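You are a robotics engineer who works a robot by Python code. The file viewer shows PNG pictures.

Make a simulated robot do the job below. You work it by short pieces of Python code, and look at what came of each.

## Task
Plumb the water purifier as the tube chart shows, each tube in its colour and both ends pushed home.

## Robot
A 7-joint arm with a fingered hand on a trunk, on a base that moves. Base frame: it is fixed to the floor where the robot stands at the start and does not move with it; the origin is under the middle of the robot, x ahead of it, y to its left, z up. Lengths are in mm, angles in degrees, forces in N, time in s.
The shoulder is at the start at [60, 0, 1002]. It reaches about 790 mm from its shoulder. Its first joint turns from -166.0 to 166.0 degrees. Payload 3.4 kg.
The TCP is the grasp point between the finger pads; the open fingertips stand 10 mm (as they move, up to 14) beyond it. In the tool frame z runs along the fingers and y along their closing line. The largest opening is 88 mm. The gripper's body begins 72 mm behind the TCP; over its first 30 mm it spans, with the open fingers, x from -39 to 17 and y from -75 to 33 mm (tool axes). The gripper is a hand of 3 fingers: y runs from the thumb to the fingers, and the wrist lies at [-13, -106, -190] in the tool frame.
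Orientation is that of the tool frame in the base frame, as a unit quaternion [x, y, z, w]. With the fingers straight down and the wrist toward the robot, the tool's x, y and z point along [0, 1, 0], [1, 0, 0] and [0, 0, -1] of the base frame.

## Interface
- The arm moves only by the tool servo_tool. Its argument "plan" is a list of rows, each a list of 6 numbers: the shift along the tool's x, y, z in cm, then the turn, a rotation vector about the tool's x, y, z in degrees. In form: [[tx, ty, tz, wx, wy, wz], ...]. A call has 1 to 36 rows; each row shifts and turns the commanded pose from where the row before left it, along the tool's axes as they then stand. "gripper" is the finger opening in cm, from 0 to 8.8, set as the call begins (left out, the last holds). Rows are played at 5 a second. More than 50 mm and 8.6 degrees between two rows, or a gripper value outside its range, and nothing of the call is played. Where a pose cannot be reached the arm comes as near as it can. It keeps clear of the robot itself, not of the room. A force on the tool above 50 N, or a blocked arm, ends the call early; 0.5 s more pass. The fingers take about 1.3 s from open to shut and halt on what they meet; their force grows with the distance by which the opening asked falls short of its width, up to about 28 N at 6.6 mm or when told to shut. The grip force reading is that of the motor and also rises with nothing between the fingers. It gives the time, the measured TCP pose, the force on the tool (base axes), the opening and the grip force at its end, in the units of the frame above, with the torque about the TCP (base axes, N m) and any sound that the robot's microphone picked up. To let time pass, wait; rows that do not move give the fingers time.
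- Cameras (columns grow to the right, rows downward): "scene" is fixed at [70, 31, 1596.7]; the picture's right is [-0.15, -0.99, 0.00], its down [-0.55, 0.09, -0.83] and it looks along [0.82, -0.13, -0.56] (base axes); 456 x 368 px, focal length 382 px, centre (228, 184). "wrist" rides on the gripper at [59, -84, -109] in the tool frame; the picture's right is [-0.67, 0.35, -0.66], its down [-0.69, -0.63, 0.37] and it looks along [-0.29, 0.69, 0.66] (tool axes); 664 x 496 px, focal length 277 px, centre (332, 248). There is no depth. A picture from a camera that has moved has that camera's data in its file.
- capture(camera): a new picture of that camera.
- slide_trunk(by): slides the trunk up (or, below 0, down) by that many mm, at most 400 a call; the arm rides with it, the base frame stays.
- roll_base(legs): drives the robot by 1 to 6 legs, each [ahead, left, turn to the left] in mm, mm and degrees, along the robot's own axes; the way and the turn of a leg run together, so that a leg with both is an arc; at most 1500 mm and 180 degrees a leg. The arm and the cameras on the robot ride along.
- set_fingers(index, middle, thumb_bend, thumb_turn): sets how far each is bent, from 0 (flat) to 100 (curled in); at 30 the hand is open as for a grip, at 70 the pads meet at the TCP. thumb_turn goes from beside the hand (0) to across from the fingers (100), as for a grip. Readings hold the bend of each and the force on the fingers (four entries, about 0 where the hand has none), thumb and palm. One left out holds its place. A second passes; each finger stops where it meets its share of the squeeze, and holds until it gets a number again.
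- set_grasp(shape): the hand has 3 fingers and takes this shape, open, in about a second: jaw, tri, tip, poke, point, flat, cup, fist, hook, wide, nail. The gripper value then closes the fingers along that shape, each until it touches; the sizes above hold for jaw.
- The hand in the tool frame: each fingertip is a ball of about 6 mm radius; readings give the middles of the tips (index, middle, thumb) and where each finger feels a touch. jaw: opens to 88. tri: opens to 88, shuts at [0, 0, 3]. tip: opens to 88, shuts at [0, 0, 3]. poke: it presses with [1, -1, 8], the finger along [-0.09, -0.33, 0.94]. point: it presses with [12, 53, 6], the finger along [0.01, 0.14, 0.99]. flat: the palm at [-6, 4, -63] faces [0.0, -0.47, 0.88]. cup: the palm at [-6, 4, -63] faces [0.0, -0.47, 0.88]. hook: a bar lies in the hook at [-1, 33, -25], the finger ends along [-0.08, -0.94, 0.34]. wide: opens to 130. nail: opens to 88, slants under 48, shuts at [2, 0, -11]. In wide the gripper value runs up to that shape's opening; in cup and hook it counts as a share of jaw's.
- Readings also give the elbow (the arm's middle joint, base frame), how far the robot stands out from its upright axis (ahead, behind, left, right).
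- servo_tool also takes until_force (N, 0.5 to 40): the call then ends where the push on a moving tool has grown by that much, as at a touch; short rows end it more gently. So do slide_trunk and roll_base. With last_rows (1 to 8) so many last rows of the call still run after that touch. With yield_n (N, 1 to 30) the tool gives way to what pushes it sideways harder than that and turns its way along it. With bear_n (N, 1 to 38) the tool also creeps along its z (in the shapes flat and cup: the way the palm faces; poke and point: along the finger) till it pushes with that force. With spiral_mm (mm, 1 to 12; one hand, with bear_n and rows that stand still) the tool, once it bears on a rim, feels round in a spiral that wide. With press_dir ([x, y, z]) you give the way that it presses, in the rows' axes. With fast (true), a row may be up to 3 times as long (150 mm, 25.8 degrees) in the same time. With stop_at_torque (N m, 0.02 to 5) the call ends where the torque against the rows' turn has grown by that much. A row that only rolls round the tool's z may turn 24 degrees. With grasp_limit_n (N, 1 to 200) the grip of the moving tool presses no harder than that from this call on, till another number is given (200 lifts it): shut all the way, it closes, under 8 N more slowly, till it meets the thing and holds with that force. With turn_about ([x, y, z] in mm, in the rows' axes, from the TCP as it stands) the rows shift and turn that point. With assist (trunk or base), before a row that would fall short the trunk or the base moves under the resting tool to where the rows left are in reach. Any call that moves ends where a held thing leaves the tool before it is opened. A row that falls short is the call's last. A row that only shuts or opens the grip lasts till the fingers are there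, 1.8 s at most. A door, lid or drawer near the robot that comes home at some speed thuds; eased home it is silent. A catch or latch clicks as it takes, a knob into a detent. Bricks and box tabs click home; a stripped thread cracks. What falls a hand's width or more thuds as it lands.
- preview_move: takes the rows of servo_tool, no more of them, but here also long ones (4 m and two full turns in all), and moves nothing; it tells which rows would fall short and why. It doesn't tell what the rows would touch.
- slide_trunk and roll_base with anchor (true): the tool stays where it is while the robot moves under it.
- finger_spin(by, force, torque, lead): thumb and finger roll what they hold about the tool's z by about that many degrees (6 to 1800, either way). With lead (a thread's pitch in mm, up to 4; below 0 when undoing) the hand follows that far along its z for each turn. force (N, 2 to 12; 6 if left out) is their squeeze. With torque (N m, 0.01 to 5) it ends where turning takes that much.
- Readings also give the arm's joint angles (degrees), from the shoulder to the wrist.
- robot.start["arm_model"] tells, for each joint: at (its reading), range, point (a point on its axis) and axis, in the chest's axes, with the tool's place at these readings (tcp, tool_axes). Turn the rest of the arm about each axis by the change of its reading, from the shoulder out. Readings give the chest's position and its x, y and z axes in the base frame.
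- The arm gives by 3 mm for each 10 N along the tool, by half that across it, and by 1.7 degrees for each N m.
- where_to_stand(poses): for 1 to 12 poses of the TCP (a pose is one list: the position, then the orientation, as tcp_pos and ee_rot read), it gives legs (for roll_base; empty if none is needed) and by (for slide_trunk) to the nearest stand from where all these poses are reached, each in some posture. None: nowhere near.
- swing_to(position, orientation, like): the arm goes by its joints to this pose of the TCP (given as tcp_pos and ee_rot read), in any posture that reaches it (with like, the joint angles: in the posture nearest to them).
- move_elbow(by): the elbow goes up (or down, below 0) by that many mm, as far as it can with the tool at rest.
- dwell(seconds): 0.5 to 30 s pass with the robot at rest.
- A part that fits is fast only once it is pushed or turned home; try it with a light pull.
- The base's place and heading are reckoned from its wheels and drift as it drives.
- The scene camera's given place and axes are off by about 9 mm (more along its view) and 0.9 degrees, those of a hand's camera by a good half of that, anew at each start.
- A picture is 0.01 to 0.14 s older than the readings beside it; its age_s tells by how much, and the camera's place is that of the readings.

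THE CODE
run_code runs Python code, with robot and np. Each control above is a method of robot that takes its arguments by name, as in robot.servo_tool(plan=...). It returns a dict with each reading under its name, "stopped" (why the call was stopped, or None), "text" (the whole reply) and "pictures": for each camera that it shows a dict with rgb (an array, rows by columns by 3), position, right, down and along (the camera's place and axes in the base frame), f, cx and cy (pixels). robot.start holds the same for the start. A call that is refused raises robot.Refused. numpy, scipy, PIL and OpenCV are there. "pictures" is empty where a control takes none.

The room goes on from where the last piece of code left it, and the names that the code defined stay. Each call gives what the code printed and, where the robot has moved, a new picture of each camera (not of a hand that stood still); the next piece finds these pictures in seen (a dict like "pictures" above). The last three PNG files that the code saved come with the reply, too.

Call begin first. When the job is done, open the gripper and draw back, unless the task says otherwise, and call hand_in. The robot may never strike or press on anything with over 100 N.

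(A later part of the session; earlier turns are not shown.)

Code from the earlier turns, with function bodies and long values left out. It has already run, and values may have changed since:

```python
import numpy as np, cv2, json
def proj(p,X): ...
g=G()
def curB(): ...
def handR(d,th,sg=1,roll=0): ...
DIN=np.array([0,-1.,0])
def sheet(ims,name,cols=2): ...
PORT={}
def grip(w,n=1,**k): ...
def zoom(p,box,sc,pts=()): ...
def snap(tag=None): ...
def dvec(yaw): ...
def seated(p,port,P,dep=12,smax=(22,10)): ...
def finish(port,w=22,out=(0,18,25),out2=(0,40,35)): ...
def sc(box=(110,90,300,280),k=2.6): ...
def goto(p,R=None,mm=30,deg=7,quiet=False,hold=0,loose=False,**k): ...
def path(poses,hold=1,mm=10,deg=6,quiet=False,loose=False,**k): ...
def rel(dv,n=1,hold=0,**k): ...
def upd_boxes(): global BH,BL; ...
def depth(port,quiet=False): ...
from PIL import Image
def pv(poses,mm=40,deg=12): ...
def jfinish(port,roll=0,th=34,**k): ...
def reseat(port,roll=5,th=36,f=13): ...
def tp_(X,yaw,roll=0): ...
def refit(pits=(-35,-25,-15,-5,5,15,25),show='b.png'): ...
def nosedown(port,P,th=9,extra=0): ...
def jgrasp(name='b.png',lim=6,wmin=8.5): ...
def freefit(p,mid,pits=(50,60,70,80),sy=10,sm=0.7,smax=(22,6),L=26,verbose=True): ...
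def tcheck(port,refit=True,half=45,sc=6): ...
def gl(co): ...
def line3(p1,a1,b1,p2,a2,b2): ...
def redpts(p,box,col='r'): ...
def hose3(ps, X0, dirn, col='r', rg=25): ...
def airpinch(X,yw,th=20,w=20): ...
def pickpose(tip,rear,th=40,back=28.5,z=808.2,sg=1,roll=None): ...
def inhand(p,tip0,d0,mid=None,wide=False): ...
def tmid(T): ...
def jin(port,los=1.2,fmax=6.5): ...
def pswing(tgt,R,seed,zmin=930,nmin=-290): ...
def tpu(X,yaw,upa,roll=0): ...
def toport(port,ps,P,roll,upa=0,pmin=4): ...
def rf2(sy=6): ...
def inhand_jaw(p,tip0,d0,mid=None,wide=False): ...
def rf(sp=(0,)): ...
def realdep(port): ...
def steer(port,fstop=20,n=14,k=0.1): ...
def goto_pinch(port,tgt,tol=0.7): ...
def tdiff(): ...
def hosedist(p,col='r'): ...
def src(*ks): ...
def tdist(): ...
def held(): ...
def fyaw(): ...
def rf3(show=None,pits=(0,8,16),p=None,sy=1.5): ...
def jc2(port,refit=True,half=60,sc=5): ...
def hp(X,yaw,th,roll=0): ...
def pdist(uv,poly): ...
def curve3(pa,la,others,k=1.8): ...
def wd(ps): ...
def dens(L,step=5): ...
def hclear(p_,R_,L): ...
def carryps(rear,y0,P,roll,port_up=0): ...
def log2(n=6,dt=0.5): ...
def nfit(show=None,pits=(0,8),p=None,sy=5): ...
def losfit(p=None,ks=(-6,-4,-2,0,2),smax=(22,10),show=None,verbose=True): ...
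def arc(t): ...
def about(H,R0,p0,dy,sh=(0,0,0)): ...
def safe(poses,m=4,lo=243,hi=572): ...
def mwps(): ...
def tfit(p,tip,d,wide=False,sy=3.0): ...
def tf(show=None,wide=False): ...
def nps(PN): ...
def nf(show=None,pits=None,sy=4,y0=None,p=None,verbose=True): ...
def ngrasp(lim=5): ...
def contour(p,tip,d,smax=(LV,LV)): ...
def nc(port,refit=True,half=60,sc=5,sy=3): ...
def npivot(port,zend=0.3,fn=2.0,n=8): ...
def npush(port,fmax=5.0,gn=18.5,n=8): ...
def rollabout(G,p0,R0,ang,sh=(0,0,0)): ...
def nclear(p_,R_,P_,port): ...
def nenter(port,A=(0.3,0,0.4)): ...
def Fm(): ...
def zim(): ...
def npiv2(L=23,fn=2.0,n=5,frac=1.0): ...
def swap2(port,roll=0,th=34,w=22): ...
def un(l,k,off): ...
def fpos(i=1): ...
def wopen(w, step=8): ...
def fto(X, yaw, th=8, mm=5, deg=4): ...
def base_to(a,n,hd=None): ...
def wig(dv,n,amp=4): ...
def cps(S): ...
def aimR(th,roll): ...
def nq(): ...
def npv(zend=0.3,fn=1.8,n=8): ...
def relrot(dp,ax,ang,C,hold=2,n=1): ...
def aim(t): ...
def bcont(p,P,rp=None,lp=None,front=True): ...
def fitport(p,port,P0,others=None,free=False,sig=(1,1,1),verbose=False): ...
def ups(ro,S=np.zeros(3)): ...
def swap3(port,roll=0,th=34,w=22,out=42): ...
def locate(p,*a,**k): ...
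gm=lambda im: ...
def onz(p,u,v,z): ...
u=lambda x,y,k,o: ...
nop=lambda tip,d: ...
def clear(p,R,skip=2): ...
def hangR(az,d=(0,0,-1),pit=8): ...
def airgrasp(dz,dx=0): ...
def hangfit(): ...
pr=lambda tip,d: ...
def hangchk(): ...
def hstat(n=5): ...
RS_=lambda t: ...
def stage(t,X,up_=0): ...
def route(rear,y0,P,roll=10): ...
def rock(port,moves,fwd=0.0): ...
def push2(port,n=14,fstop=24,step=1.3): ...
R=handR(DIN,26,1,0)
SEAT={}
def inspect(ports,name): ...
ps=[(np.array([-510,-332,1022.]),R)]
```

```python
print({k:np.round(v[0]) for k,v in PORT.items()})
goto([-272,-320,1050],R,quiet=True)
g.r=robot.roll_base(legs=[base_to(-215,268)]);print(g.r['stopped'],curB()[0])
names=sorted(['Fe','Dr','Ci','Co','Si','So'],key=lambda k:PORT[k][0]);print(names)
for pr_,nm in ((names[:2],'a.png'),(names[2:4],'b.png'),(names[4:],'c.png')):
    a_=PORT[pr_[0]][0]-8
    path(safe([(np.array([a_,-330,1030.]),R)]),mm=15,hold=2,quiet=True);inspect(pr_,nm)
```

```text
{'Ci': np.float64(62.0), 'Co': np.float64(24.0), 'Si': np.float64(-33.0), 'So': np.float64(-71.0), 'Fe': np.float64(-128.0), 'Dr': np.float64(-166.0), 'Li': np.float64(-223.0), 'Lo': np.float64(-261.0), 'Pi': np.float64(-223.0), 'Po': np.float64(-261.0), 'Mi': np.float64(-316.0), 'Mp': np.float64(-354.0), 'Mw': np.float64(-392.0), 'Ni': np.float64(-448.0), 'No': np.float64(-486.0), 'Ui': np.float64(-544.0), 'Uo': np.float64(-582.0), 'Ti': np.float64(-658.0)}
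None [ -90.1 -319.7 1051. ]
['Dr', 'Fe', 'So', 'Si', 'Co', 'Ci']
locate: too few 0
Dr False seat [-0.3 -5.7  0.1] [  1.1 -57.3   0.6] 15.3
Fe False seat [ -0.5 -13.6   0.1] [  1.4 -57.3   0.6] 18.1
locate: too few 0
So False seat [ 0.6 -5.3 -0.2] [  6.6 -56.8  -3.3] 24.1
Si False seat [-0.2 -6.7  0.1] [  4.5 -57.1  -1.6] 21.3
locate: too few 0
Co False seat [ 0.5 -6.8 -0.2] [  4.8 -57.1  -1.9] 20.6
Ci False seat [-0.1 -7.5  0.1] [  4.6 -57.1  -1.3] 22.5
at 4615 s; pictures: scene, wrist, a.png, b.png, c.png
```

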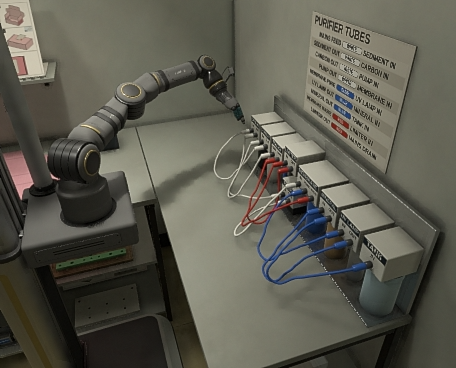

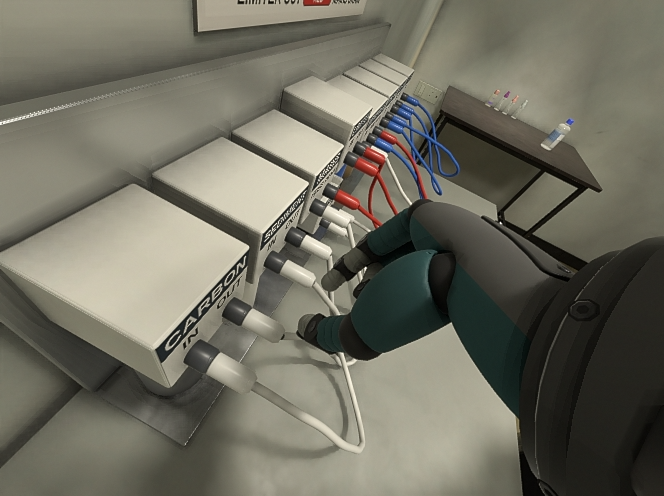

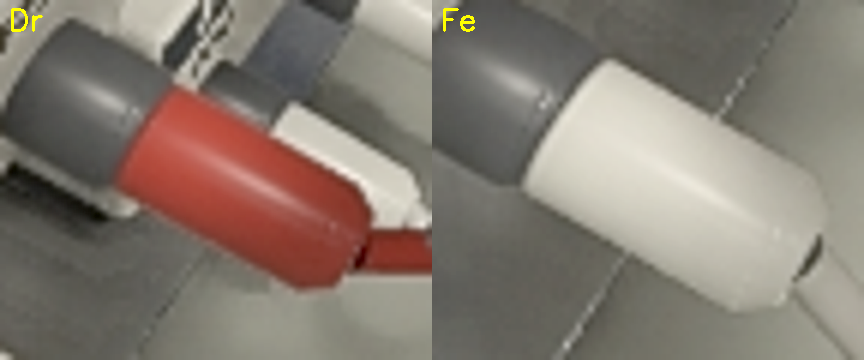

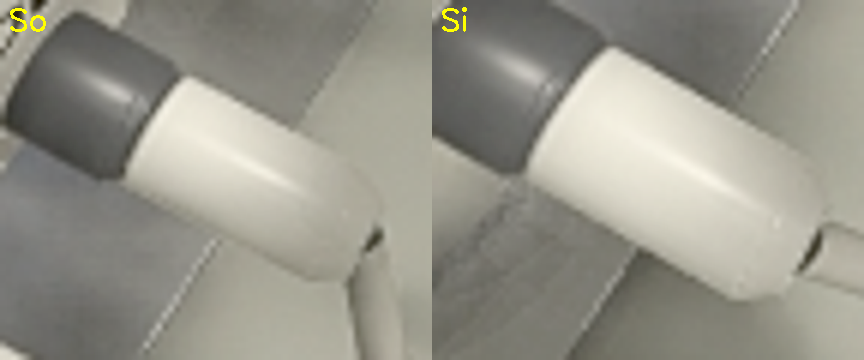

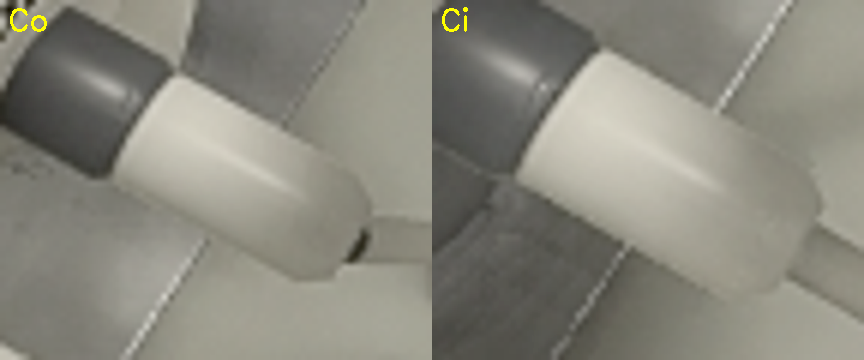

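```python
g.shift=np.array([-7.,-4.5,0.3]);ims=[]
for X in ((-135,-332,1030),(-190,-325,1045),(-240,-325,1045)):
    path(safe([(np.array(X,float),R)]),mm=15,hold=2,quiet=True);p=snap()
    cc=proj(p,(PORT['Pi']+PORT['Po'])/2+g.shift+[0,5,0]);ims.append(gm(zoom(p,(int(cc[0]-42),int(cc[1]-42),int(cc[0]+42),int(cc[1]+42)),7)))
sheet(ims,'a.png',3)
```

```text
at 4621 s; pictures: scene, wrist, a.png
```

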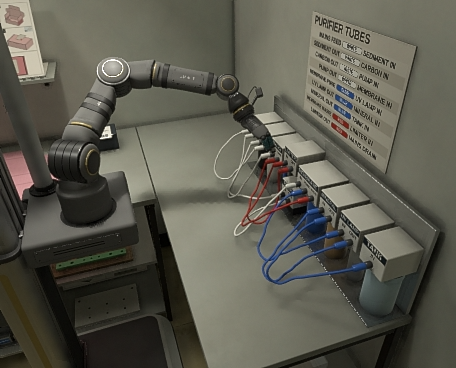

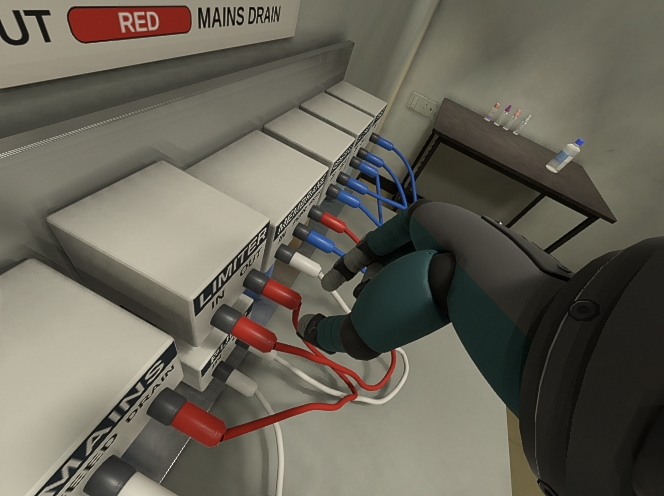

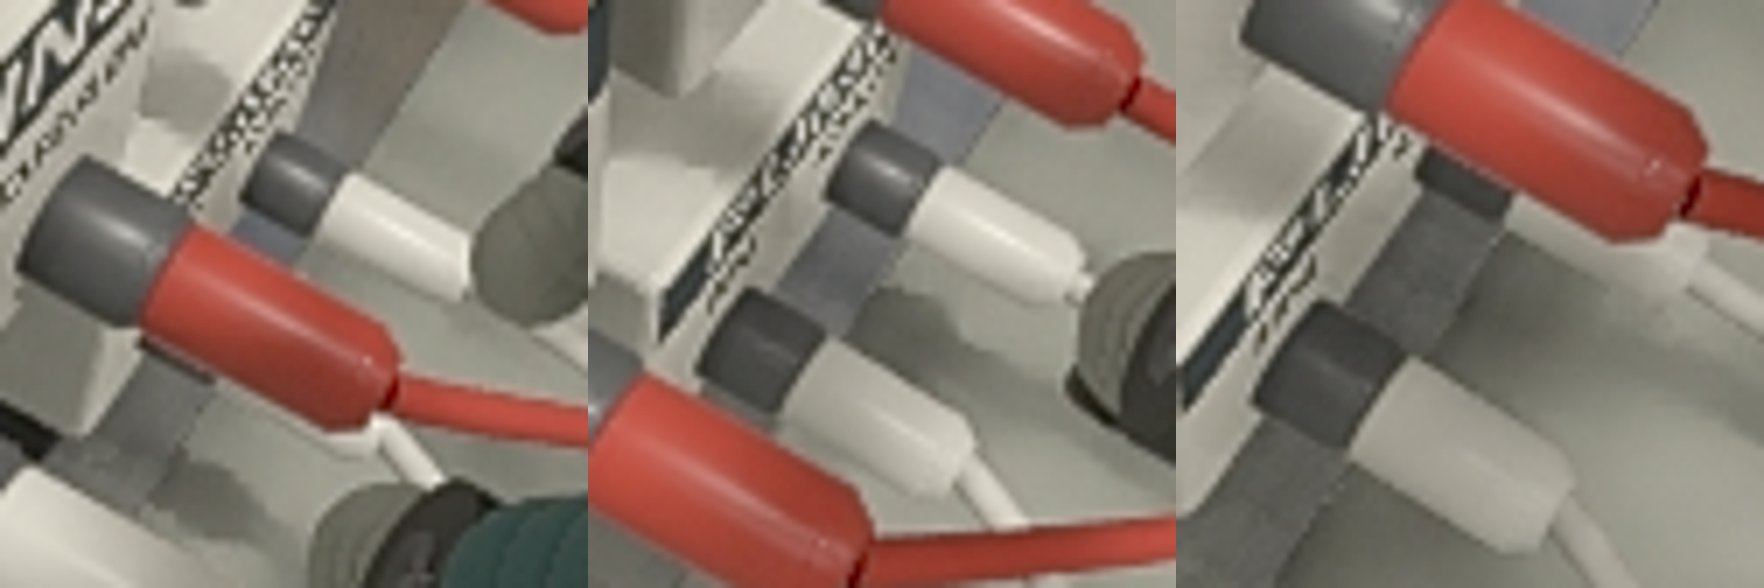

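```python
goto([-240,-280,1070],R,quiet=True)
g.r=robot.roll_base(legs=[base_to(-270,410)]);print(g.r['stopped'],curB()[0])
ims=[]
for X,nm in (((-200,-110,1010),'a.png'),((-520,-110,1010),'b.png')):
    ps=[(np.array(X,float),handR(dvec(80),15,1,-10))];print(wd(ps));pv(ps);path(safe(ps),mm=20,hold=2,quiet=True)
    p=snap();Image.fromarray(gm(p['rgb'])).resize((1328,992),Image.LANCZOS).save(nm)
Image.fromarray(sc((190,0,456,320),4)).save('c.png')
```

```text
None [-293.4 -140.1 1070.4]
[325]
every row is in reach
fingertips at the last pose, as now bent (base frame): [[1041.0, -40.0, 1008.0], [1022.0, -14.0, 1044.0], [1041.0, -7.0, 1004.0]]
[435]
every row is in reach
fingertips at the last pose, as now bent (base frame): [[726.0, -94.0, 1008.0], [707.0, -69.0, 1043.0], [725.0, -61.0, 1004.0]]
at 4632 s; pictures: scene, wrist, a.png, b.png, c.png
```

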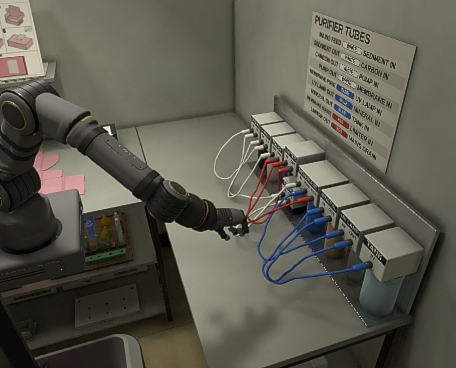

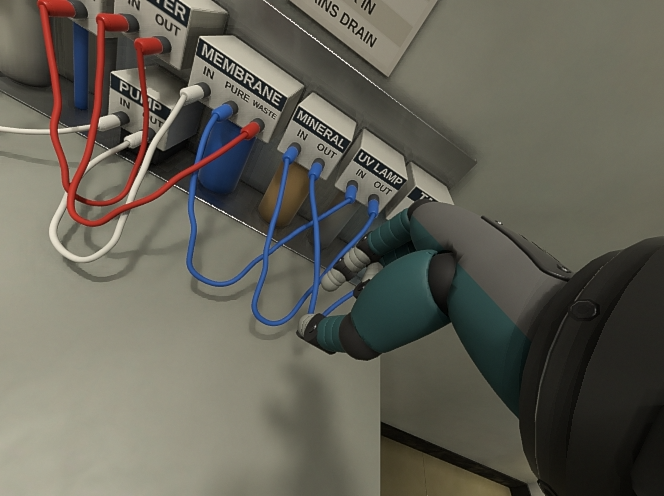

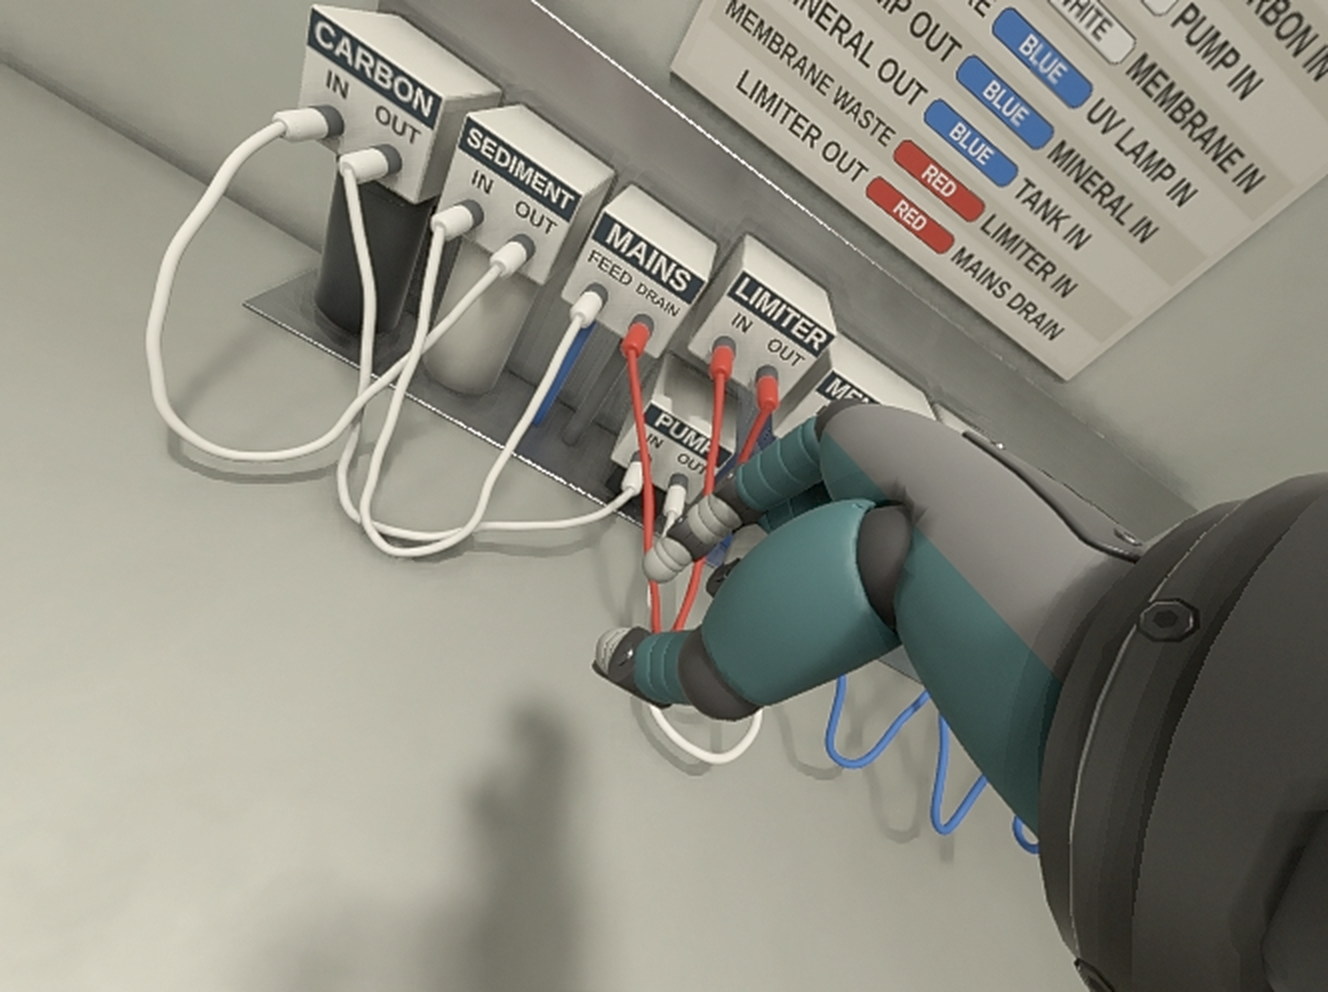

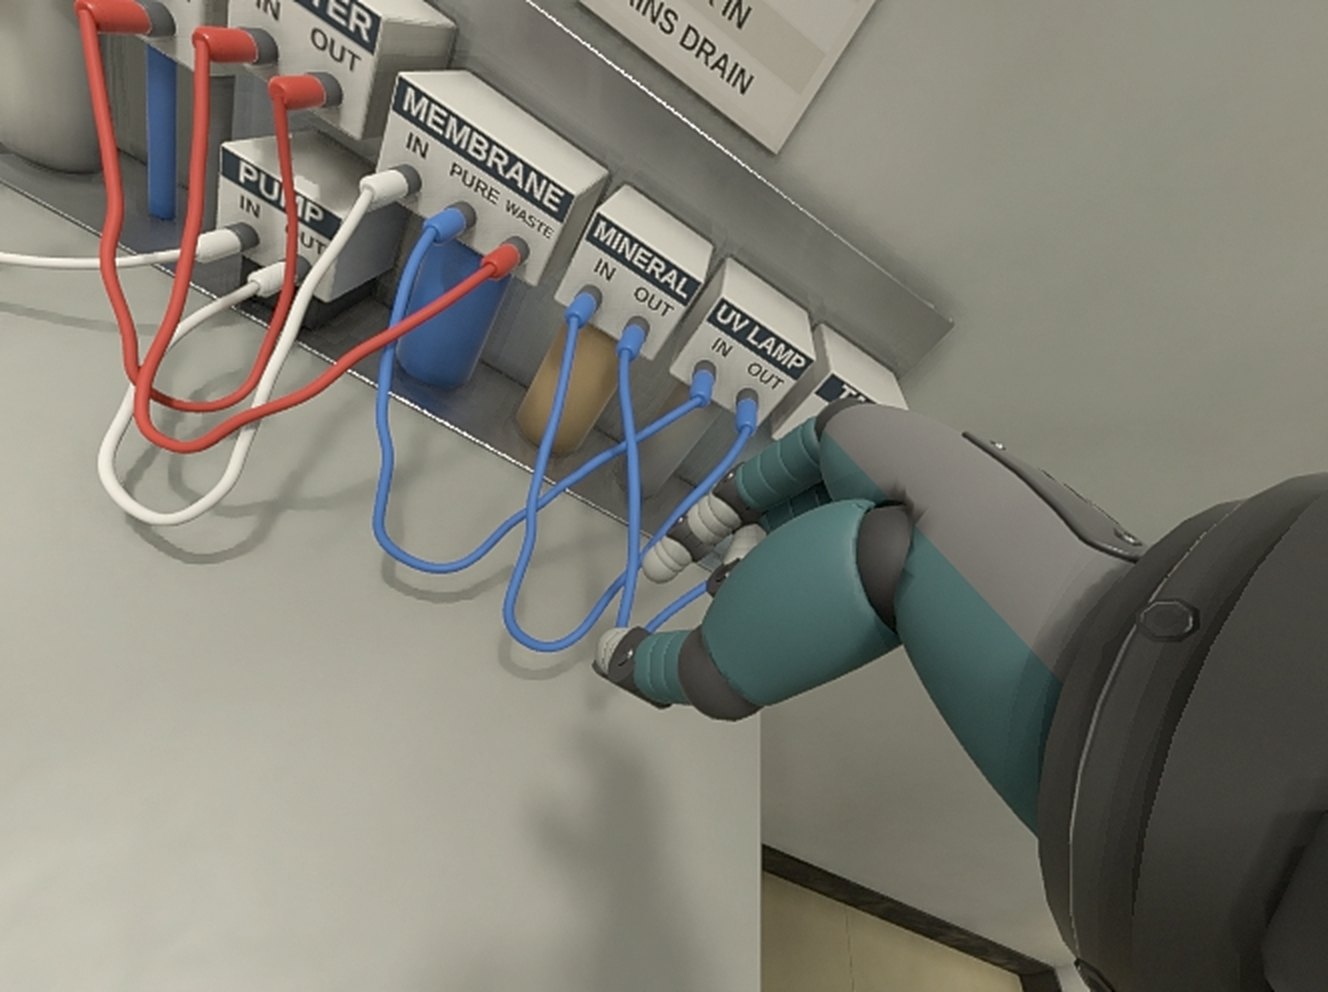

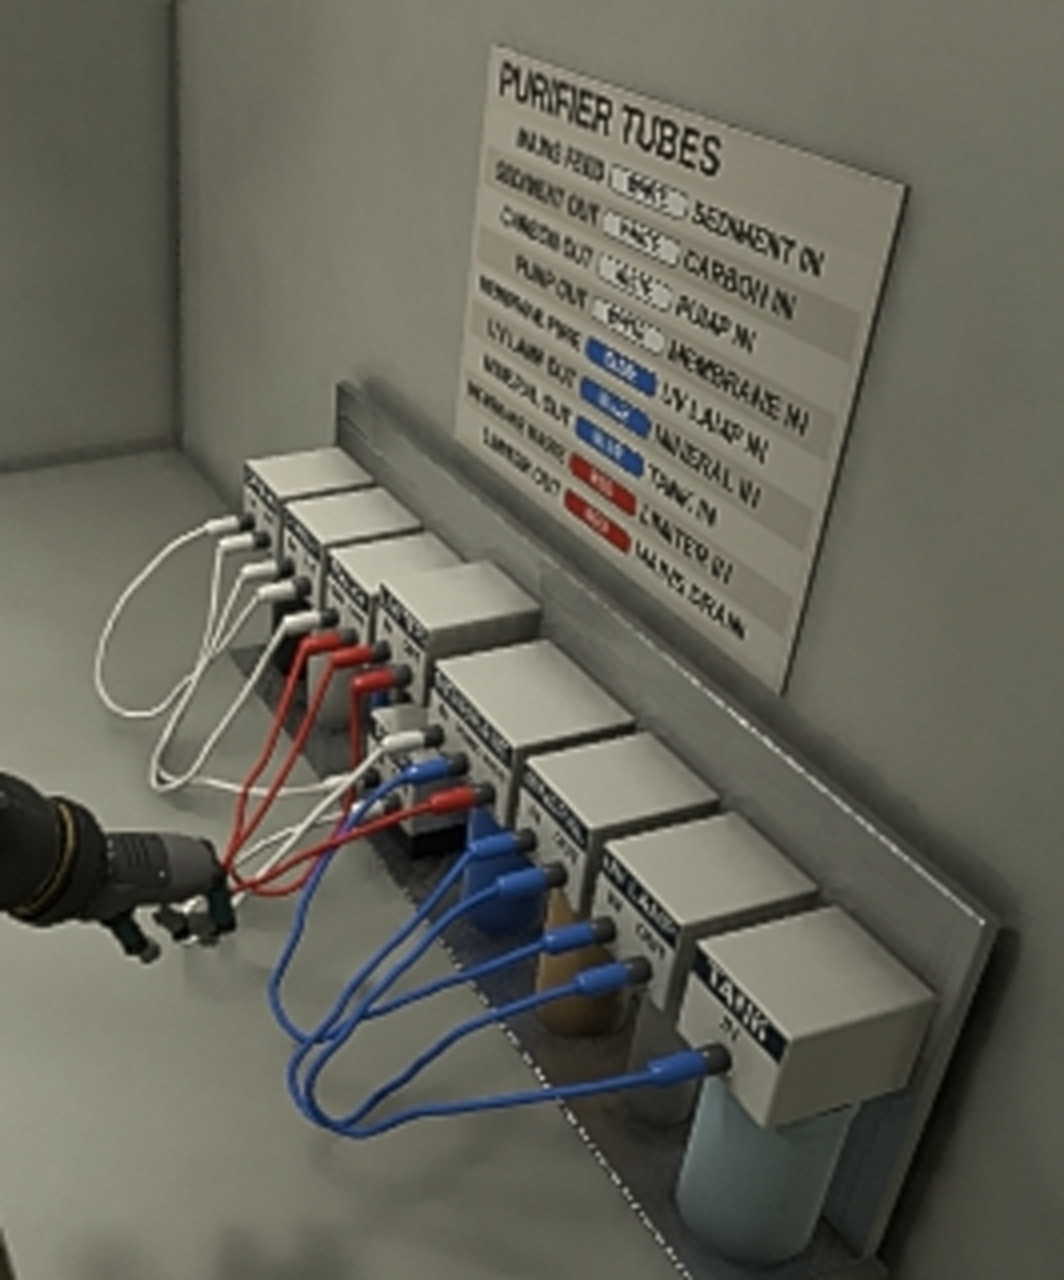

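```python
path(safe([(np.array([-480,-70,1100.]),handR(dvec(50),10,1,0))]),mm=20,hold=1,quiet=True)
g.r=robot.set_grasp(shape='jaw');grip(88,3,grasp_limit_n=200)
g.r=robot.roll_base(legs=[base_to(-300,445)]);g.r=robot.dwell(seconds=10)
print(g.r['stopped'], curB()[0], g.r['gripper_width'], g.r['mean force'], g.r['finger forces'])
s1=robot.capture(camera='scene')['pictures']['scene']['rgb'];s0=robot.start['pictures']['scene']['rgb']
Image.fromarray(np.hstack([s0,s1])).resize((1824,736),Image.LANCZOS).save('a.png')
```

```text
None [-512.5  -37.7 1098.5] 80.9 [0.07, 0.08, -0.05] [0.1, 0.1, 0.0, 0.0, 0.0, 0.0]
at 4651 s; pictures: scene, wrist, a.png
```

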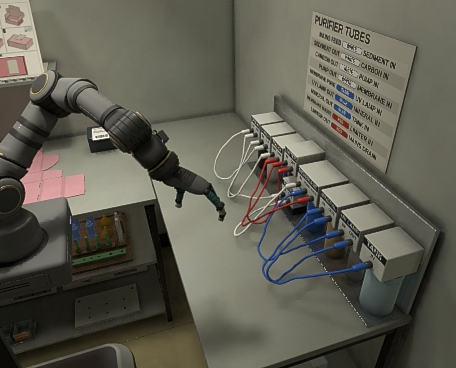

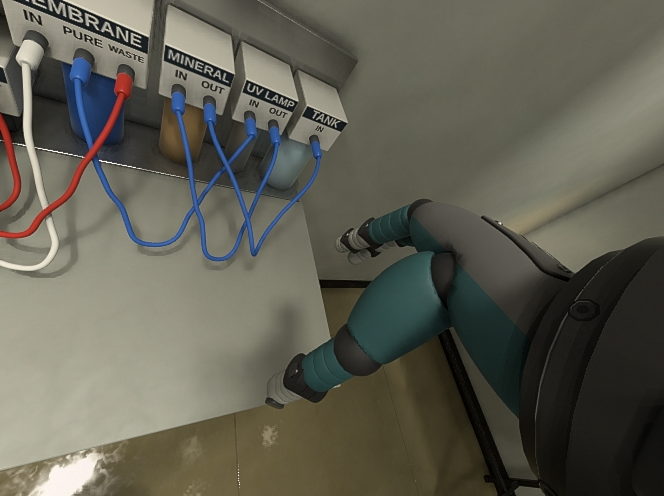

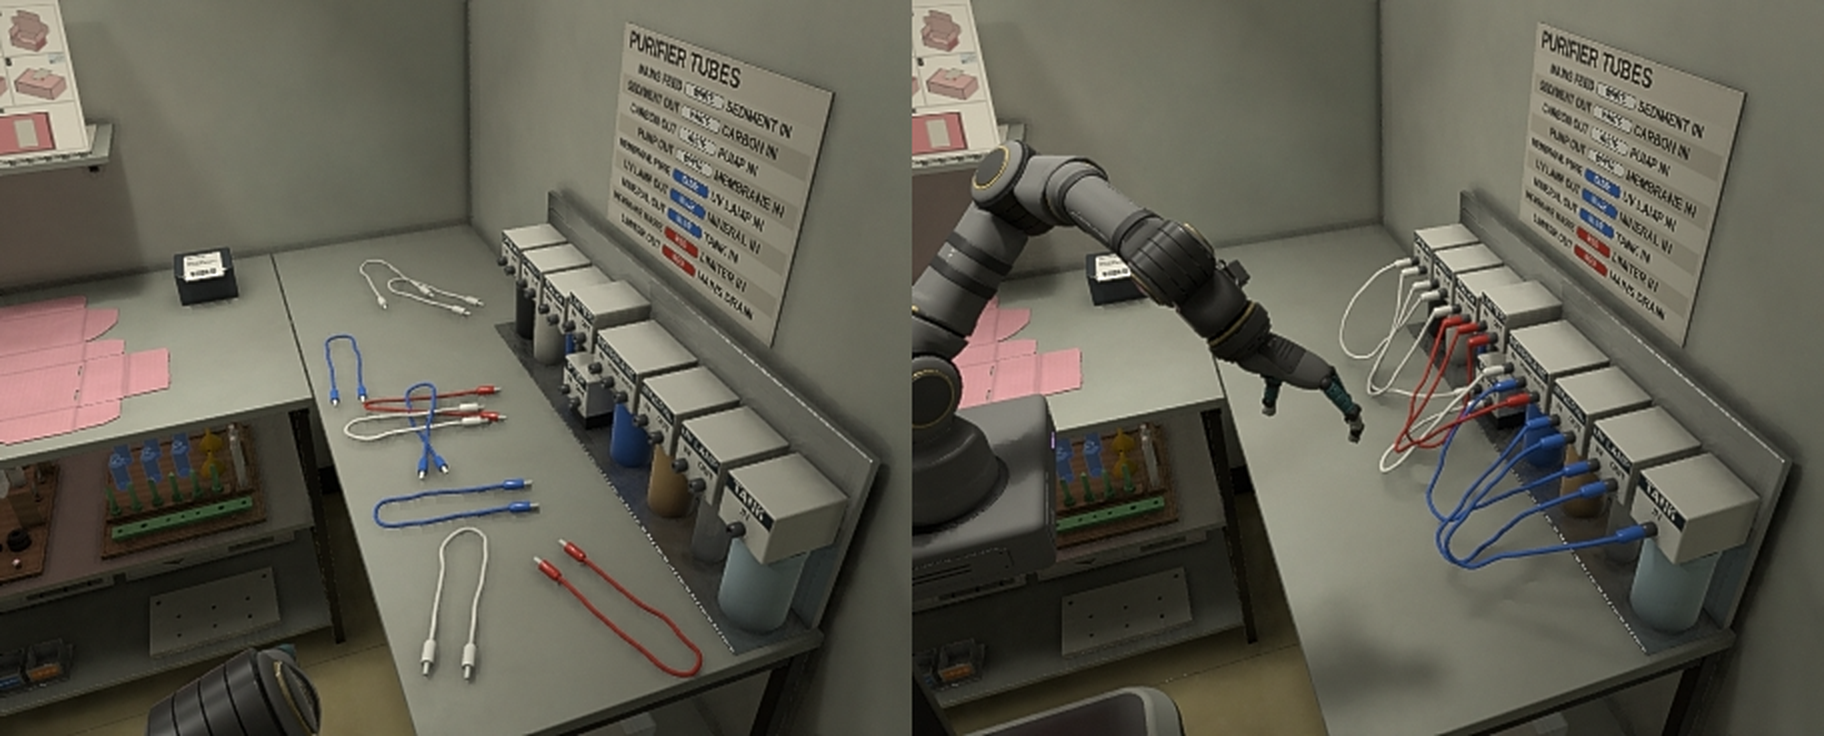

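Request:
hand_in()

```text
Handed in.
```

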